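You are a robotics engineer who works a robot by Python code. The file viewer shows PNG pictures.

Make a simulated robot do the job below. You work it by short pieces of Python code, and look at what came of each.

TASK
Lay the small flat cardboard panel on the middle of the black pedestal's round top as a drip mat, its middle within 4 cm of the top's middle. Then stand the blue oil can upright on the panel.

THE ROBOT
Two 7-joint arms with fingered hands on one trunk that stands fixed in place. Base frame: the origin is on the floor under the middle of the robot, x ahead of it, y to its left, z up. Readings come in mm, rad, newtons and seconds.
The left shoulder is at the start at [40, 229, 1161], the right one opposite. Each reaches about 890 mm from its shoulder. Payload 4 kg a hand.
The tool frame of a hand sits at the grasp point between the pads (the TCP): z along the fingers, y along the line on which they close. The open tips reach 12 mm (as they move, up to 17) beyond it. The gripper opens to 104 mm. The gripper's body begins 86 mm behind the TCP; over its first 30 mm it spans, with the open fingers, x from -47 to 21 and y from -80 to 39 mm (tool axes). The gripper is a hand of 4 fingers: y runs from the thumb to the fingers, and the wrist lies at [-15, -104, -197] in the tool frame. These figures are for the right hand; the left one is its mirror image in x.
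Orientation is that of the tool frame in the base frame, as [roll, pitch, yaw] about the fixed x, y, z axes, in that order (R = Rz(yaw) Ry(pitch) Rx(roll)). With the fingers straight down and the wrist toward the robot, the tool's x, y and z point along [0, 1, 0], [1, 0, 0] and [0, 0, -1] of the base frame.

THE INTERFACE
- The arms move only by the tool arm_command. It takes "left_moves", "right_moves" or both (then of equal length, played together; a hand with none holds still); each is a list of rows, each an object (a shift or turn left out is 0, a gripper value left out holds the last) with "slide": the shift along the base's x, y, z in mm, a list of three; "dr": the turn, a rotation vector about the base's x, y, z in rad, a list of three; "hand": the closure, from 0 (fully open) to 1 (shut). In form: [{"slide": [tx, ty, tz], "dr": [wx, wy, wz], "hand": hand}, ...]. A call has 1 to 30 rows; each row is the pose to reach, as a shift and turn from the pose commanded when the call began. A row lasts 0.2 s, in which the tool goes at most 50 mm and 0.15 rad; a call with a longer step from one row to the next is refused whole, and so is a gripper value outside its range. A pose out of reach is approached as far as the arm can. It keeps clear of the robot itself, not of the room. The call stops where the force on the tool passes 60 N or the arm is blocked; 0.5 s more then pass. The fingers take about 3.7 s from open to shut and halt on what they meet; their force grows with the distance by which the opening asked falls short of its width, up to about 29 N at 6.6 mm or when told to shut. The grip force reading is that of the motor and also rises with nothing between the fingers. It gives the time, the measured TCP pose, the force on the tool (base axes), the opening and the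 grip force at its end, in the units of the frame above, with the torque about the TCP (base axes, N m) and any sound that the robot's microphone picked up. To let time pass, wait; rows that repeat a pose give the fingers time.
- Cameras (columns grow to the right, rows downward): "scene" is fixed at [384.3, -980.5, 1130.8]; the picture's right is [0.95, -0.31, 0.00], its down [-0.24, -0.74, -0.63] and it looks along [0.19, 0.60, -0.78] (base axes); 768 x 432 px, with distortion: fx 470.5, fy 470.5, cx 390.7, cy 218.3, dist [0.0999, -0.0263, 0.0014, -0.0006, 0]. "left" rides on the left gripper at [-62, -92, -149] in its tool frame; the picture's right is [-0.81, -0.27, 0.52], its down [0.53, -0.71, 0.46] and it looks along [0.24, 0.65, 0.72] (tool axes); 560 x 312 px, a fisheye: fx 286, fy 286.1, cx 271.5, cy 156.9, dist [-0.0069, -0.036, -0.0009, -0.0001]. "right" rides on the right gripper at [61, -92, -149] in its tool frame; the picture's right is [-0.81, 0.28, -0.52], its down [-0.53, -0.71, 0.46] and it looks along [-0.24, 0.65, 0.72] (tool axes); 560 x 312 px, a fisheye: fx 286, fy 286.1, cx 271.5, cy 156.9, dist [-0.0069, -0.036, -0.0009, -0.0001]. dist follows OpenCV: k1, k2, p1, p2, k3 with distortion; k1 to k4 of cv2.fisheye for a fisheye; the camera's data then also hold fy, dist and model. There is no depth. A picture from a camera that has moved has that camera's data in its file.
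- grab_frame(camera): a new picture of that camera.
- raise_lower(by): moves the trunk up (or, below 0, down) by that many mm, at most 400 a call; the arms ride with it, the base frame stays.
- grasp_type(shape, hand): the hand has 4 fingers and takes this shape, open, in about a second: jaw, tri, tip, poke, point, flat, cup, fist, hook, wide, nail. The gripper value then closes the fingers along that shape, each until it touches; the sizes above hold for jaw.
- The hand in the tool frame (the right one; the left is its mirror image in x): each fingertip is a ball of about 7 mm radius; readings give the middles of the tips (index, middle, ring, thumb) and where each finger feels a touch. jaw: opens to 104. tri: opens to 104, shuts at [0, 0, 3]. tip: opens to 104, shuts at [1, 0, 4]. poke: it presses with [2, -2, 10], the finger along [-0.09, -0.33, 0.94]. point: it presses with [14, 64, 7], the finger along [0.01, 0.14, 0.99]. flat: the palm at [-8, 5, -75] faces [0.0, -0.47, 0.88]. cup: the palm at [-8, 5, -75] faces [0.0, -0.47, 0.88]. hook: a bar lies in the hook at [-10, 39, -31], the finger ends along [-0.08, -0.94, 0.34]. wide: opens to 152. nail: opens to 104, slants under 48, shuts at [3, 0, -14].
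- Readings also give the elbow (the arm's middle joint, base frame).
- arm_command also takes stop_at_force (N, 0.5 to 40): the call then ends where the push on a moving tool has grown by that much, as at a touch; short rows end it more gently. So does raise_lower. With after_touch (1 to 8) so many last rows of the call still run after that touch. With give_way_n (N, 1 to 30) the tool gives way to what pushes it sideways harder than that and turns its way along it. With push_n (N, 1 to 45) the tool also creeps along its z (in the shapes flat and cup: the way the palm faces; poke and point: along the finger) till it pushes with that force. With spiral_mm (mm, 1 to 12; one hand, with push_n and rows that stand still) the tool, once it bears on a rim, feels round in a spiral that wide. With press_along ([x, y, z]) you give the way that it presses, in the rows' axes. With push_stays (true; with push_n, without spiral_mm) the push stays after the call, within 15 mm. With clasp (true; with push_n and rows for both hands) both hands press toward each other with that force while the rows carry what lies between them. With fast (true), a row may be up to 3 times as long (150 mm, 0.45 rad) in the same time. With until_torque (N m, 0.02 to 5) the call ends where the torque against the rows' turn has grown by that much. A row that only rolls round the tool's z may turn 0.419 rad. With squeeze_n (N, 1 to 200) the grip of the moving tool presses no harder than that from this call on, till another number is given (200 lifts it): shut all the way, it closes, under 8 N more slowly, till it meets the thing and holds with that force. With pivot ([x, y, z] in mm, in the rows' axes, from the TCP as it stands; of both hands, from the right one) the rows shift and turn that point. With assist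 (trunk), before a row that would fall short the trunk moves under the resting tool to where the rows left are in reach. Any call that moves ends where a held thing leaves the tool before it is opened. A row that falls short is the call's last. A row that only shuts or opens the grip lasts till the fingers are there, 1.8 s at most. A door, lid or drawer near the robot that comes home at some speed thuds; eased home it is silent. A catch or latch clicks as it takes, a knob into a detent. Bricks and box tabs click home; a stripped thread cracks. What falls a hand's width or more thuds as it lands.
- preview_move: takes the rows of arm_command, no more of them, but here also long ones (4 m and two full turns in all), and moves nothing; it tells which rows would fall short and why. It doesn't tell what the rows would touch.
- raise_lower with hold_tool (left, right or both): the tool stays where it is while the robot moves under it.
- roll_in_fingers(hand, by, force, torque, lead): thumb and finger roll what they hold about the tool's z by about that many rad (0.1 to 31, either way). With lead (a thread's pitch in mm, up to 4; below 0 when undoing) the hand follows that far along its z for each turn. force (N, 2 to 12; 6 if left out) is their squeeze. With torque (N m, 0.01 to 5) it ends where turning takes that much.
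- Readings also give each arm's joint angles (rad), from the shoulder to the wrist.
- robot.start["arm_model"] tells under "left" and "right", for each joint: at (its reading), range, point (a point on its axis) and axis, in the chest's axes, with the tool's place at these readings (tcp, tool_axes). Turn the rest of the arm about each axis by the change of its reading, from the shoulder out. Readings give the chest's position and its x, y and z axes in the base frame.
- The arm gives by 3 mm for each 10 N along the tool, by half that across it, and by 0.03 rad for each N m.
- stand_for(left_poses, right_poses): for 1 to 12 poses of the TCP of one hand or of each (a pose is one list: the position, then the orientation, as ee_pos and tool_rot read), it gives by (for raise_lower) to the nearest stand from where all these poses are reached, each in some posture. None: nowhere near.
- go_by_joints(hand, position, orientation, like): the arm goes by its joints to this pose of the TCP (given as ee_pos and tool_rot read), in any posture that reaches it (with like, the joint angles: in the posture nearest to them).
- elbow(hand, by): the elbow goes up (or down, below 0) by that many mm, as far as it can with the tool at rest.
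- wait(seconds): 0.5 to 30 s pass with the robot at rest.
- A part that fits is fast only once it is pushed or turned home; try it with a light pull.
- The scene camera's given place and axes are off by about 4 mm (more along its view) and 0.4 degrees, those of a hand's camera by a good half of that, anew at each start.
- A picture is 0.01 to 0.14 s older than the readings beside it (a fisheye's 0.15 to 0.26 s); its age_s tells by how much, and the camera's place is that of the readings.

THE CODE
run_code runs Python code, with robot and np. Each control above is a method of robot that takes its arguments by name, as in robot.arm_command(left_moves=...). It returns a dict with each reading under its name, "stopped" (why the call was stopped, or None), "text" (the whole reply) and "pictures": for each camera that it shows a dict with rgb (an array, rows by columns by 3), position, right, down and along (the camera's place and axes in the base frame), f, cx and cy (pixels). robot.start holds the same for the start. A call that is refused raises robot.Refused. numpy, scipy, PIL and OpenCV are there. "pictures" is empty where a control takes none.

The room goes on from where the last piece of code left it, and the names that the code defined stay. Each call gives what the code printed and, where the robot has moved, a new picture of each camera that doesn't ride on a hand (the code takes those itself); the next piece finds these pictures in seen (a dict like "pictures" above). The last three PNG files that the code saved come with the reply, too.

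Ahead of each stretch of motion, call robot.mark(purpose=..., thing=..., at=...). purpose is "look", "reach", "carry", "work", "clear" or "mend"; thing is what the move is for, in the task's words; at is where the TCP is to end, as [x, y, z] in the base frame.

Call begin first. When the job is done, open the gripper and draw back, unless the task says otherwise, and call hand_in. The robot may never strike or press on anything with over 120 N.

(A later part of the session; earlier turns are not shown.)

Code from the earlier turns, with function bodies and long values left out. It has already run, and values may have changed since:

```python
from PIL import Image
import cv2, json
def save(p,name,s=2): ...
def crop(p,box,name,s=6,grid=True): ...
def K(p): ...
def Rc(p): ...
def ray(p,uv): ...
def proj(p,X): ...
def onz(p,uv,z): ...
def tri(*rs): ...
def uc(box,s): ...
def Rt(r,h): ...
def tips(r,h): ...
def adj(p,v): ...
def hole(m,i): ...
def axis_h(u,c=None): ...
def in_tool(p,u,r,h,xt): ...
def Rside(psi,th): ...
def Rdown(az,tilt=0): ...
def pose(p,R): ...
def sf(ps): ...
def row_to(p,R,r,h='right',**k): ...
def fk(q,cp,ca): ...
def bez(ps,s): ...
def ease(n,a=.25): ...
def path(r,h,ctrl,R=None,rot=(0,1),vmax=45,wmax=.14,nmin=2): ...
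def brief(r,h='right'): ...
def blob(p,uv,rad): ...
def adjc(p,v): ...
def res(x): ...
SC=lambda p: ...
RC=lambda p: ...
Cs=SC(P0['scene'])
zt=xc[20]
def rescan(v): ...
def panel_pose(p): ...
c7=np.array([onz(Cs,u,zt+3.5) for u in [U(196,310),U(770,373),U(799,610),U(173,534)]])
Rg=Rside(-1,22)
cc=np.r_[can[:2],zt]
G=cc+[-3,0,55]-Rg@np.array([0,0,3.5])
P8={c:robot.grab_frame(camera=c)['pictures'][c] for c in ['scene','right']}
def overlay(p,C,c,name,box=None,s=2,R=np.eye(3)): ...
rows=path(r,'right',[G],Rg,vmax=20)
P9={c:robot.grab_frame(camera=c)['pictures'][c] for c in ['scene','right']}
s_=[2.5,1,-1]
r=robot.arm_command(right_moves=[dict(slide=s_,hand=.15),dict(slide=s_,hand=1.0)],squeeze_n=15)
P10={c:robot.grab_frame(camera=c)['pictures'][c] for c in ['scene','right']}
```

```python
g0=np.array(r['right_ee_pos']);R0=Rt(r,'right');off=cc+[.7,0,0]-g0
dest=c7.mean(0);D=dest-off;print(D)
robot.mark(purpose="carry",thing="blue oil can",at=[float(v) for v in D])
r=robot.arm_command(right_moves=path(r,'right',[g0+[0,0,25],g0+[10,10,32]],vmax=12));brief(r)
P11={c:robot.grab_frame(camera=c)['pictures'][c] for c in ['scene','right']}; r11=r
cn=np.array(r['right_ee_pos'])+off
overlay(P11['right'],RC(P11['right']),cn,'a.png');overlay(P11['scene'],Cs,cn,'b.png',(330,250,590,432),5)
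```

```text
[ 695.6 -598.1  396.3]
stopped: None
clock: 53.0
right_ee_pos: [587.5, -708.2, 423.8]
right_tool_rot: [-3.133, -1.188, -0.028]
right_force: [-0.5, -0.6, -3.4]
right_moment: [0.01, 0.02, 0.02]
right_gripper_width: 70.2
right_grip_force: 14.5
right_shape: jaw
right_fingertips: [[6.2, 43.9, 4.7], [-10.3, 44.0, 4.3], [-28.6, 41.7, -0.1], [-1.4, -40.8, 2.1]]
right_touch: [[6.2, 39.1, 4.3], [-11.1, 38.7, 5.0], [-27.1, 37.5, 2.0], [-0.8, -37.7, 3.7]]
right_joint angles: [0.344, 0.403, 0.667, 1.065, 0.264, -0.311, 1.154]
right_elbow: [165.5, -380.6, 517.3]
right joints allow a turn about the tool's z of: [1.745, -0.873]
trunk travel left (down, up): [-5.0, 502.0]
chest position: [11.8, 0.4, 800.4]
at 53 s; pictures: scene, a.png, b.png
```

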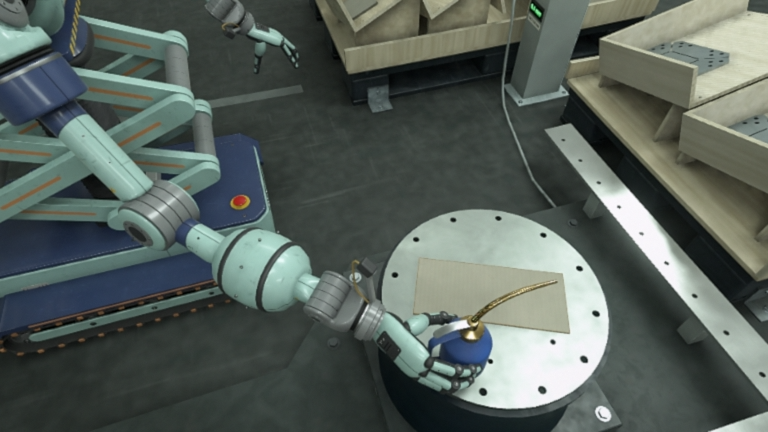

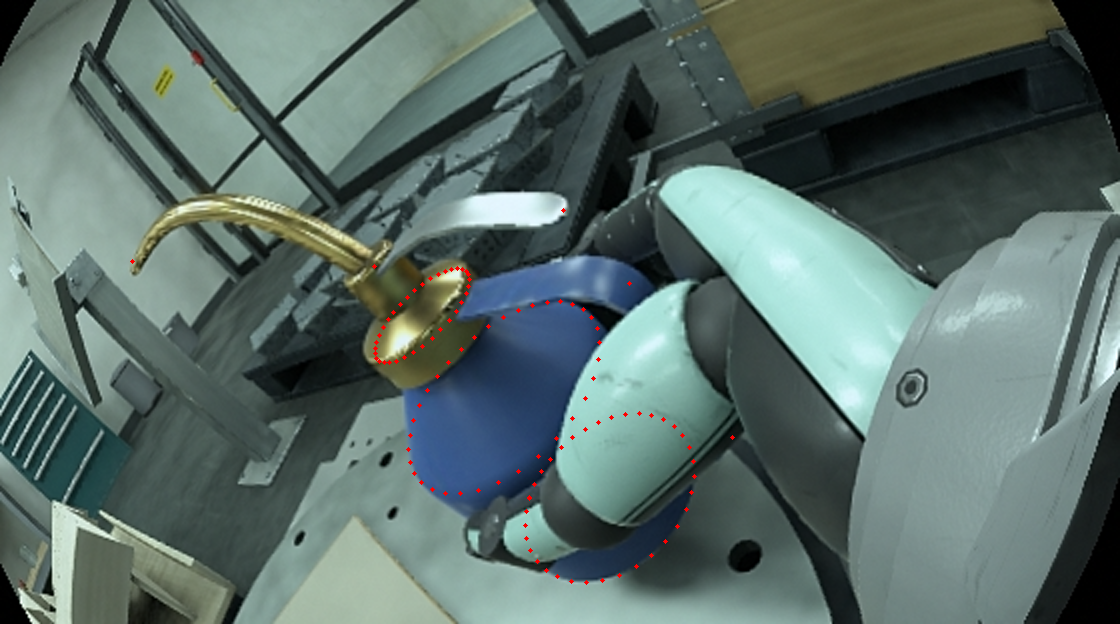

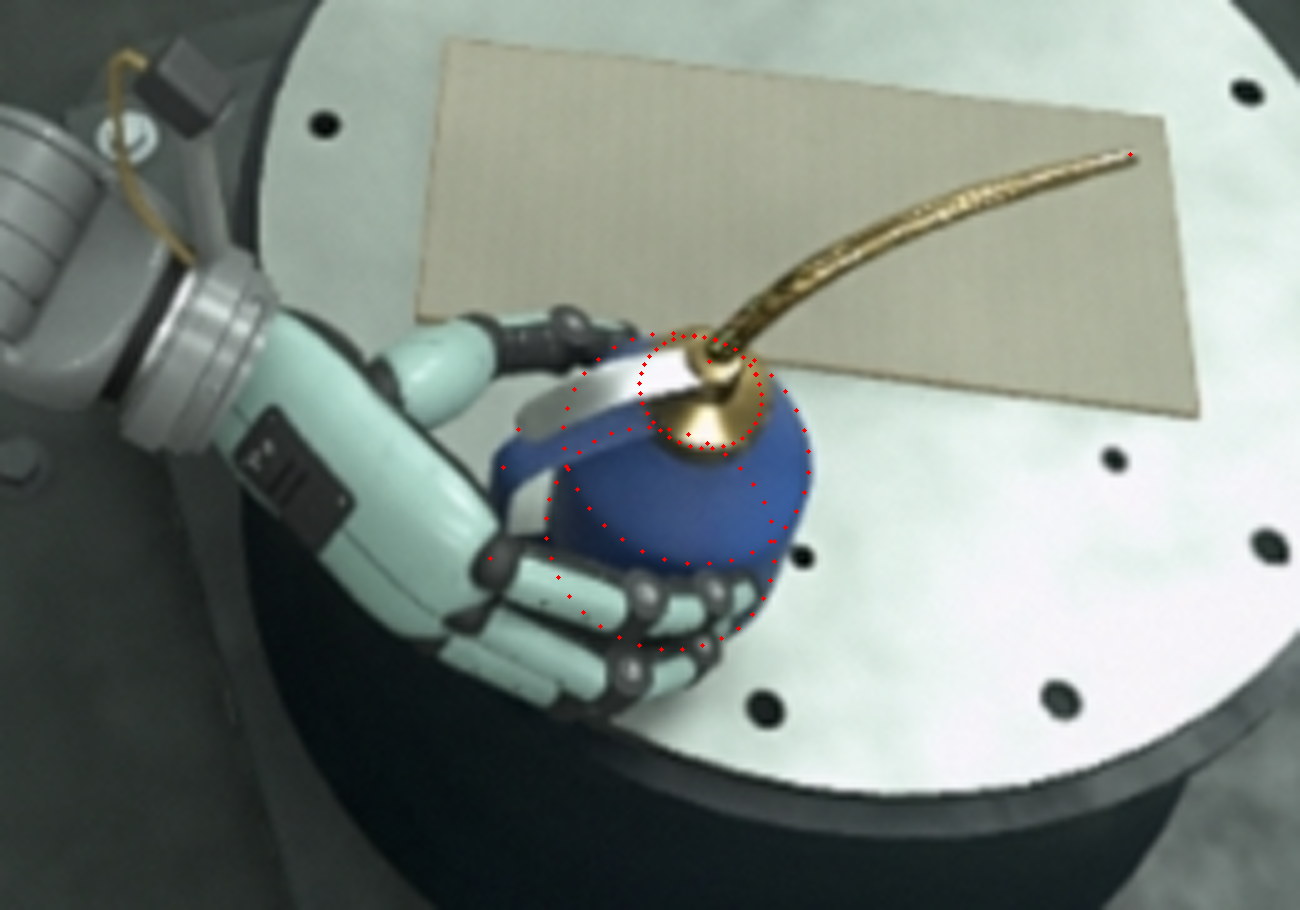

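```python
rows=path(r,'right',[D+[-8,-8,42],D+[0,0,9]],R0,vmax=25)
pv=robot.preview_move(right_moves=rows+[row_to(D-[0,0,6],R0,r)]);print(len(rows),pv['text'])
if pv['text'].startswith('every'):
    r=robot.arm_command(right_moves=rows);print(r['stopped'],r['right_ee_pos'],r['right_force'])
    if not r['stopped']:
        dz=D[2]-r['right_ee_pos'][2]
        r=robot.arm_command(right_moves=[dict(slide=[0,0,float(z)]) for z in np.r_[dz*.35,dz*.65,dz+np.array([1.5,0,-1.5,-3,-4.5,-6])]],stop_at_force=4)
    brief(r)
    P12={c:robot.grab_frame(camera=c)['pictures'][c] for c in ['scene','right']}; r12=r
    cn=np.array(r['right_ee_pos'])+off;print(cn)
    overlay(P12['right'],RC(P12['right']),cn,'a.png');overlay(P12['scene'],Cs,cn,'b.png',(380,190,620,360),5)
```

```text
9 every row is in reach
right fingertips at the last pose, as now bent (base frame): [[700.0, -643.0, 396.0], [694.0, -643.0, 380.0], [684.0, -641.0, 366.0], [698.0, -558.0, 390.0]]
None [695.5, -598.9, 405.3] [1.1, -0.7, -3.4]
stopped: stopped in row 7 (right hand): the force on the tool changed by as much as was asked; the commanded pose now lies on the row's line, as far along as the tool got
clock: 57.5
right_ee_pos: [697.0, -598.0, 398.5]
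right_tool_rot: [3.136, -1.192, -0.015]
right_force: [0.3, -0.6, -1.2]
right_moment: [-0.08, 0.0, 0.01]
right_gripper_width: 70.2
right_grip_force: 15.3
right_shape: jaw
right_fingertips: [[5.2, 44.7, 3.7], [-10.3, 44.0, 4.3], [-28.6, 41.7, -0.1], [-0.6, -41.8, 3.2]]
right_touch: [[6.1, 39.1, 5.3], [-11.4, 38.5, 6.0], [-26.7, 37.6, 2.2], [0.0, -36.2, 3.7]]
right_joint angles: [0.663, 0.133, 0.869, 0.831, -0.25, -0.113, 1.164]
right_elbow: [264.2, -294.8, 544.3]
right joints allow a turn about the tool's z of: [1.571, -0.524]
trunk travel left (down, up): [-5.0, 502.0]
chest position: [10.9, 1.8, 800.6]
stopped in row 7 (right hand): the force on the tool changed by as much as was asked; the commanded pose now lies on the row's line, as far along as the tool got
[ 701.8 -598.8  342.6]
at 58 s; pictures: scene, a.png, b.png
```

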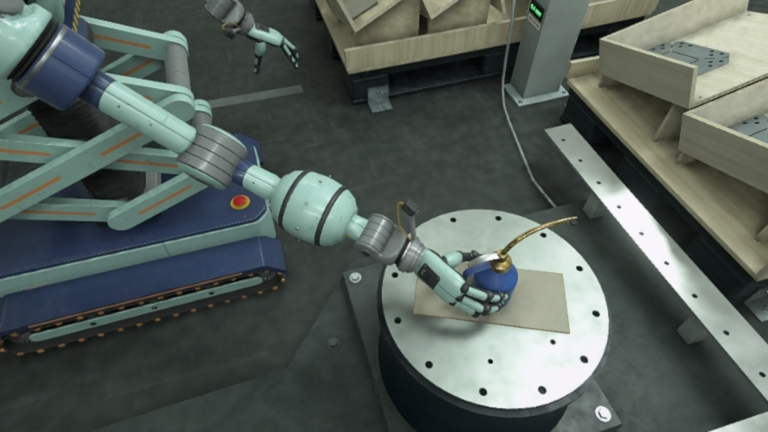

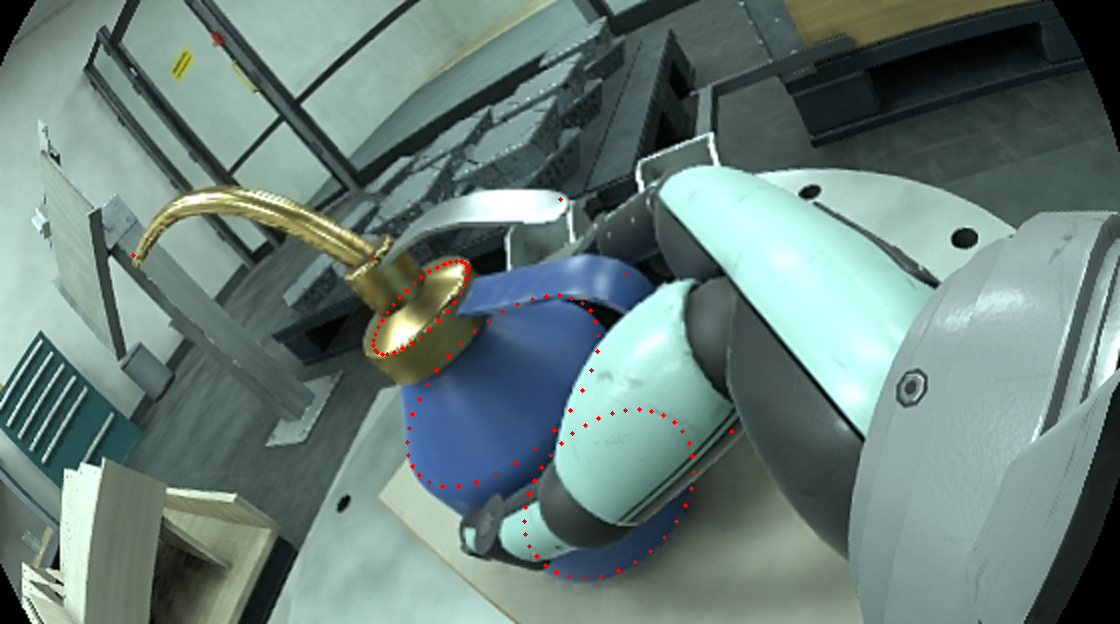

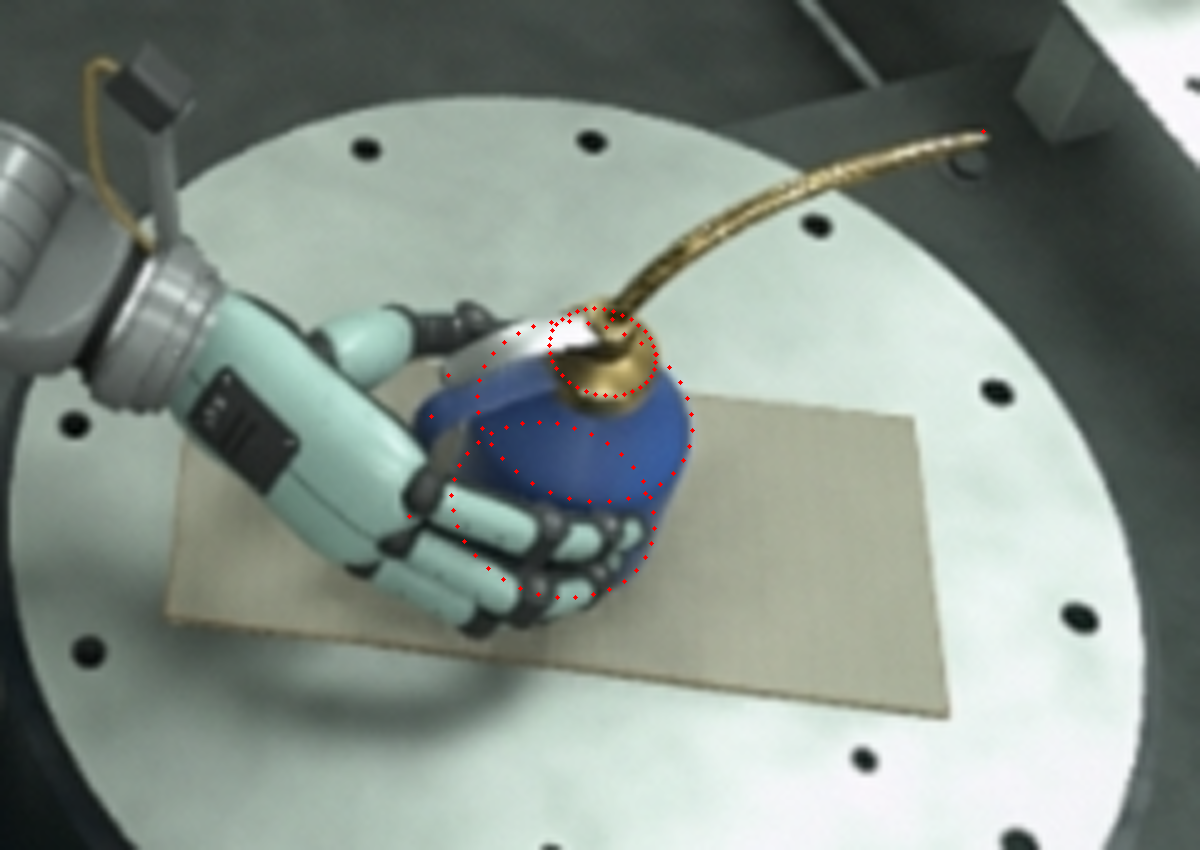

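```python
p=np.array(r['right_ee_pos']);out=p-190*Rg[:,2]
robot.mark(purpose="clear",thing="blue oil can",at=[float(v) for v in out])
r=robot.arm_command(right_moves=[dict(slide=[0,0,-1]),dict(slide=[0,0,-1],hand=0.0)]);print(r['stopped'],r['right_gripper_width'],r['right_fingertips'],r.get('right_touch'))
if not r['stopped'] and r['right_gripper_width']>90:
    r=robot.arm_command(right_moves=path(r,'right',[out],vmax=28))
brief(r)
P13={c:robot.grab_frame(camera=c)['pictures'][c] for c in ['scene','right']}
cn[2]=zt+3.5
overlay(P13['right'],RC(P13['right']),cn,'a.png');overlay(P13['scene'],Cs,cn,'b.png',(370,180,620,420),4)
```

```text
None 102.8 [[5.5, 55.2, 3.3], [-11.2, 58.8, 3.0], [-28.1, 60.0, -0.7], [0.1, -60.4, 2.1]] None
stopped: None
clock: 62.0
right_ee_pos: [519.4, -593.5, 471.9]
right_tool_rot: [3.135, -1.192, -0.015]
right_force: [-0.1, -0.4, -0.7]
right_moment: [0.04, -0.03, -0.02]
right_gripper_width: 102.8
right_grip_force: 0.0
right_shape: jaw
right_fingertips: [[5.5, 55.2, 3.3], [-11.2, 58.8, 3.0], [-28.1, 60.0, -0.7], [0.1, -60.4, 2.1]]
right_joint angles: [0.138, 0.047, 0.775, 1.766, 0.091, -0.621, 1.187]
right_elbow: [108.3, -264.9, 463.5]
right joints allow a turn about the tool's z of: [3.665, -5.585]
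trunk travel left (down, up): [-5.0, 502.0]
chest position: [10.6, 1.9, 800.1]
at 62 s; pictures: scene, a.png, b.png
```

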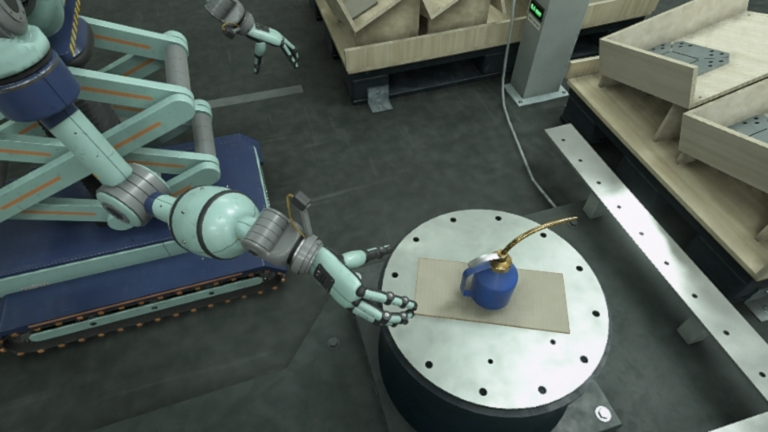

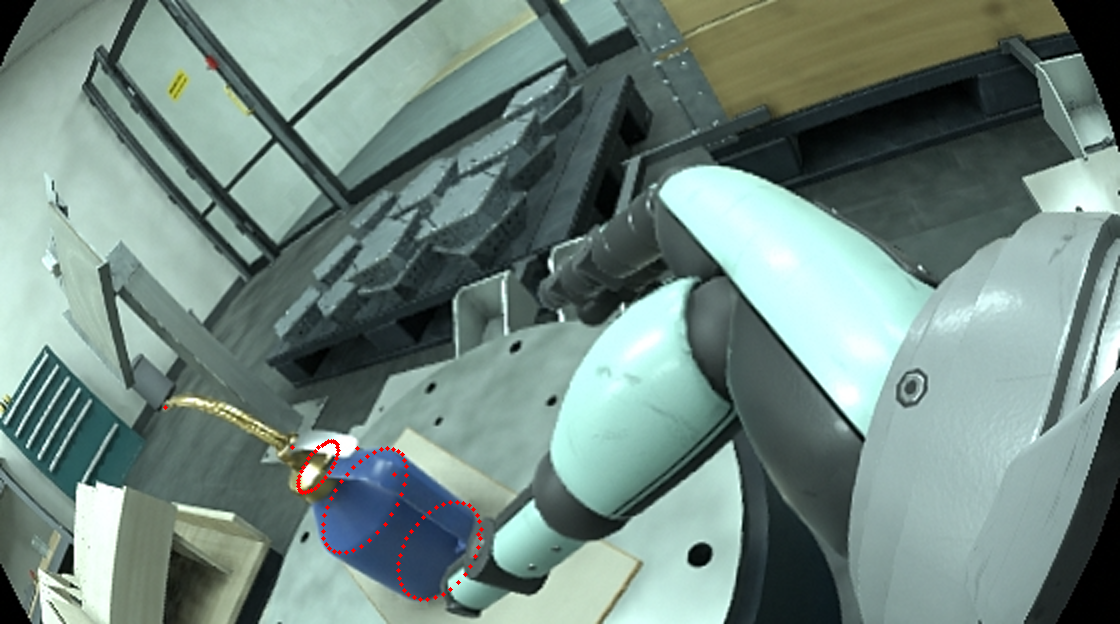

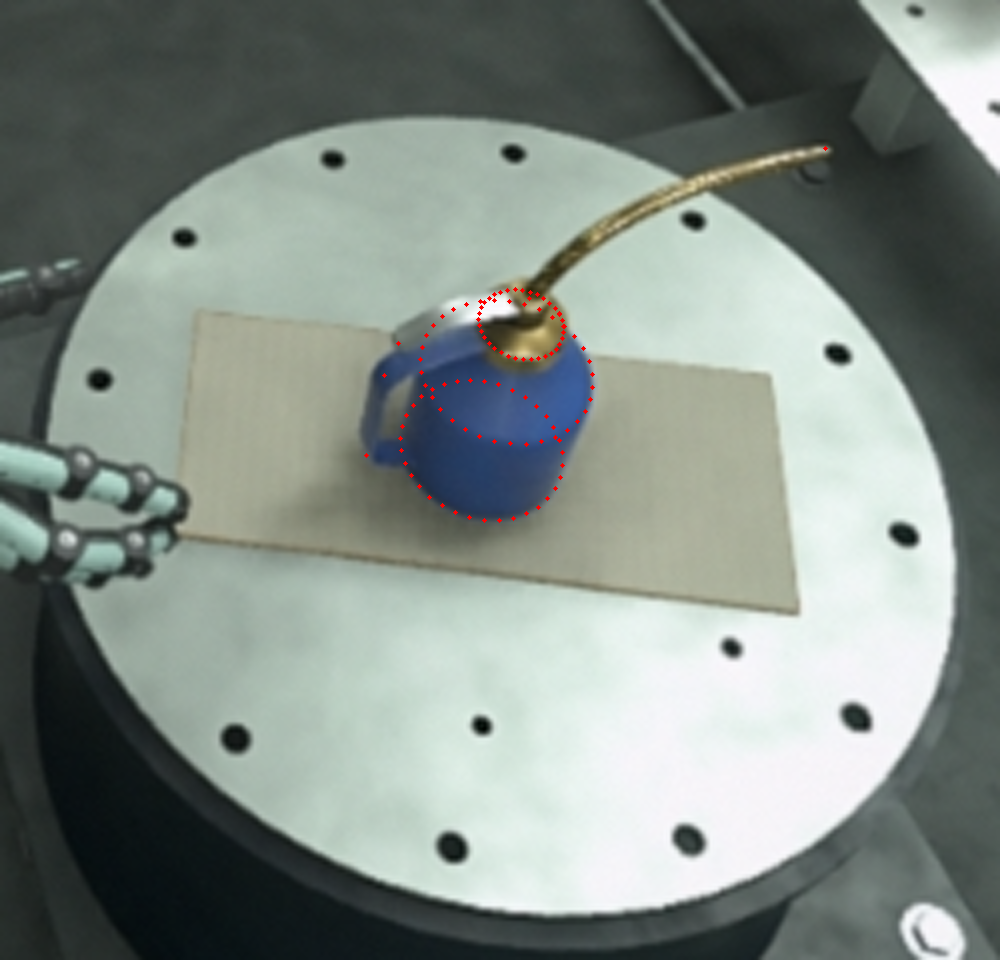

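Request:
hand_in()

```text
Handed in.
```

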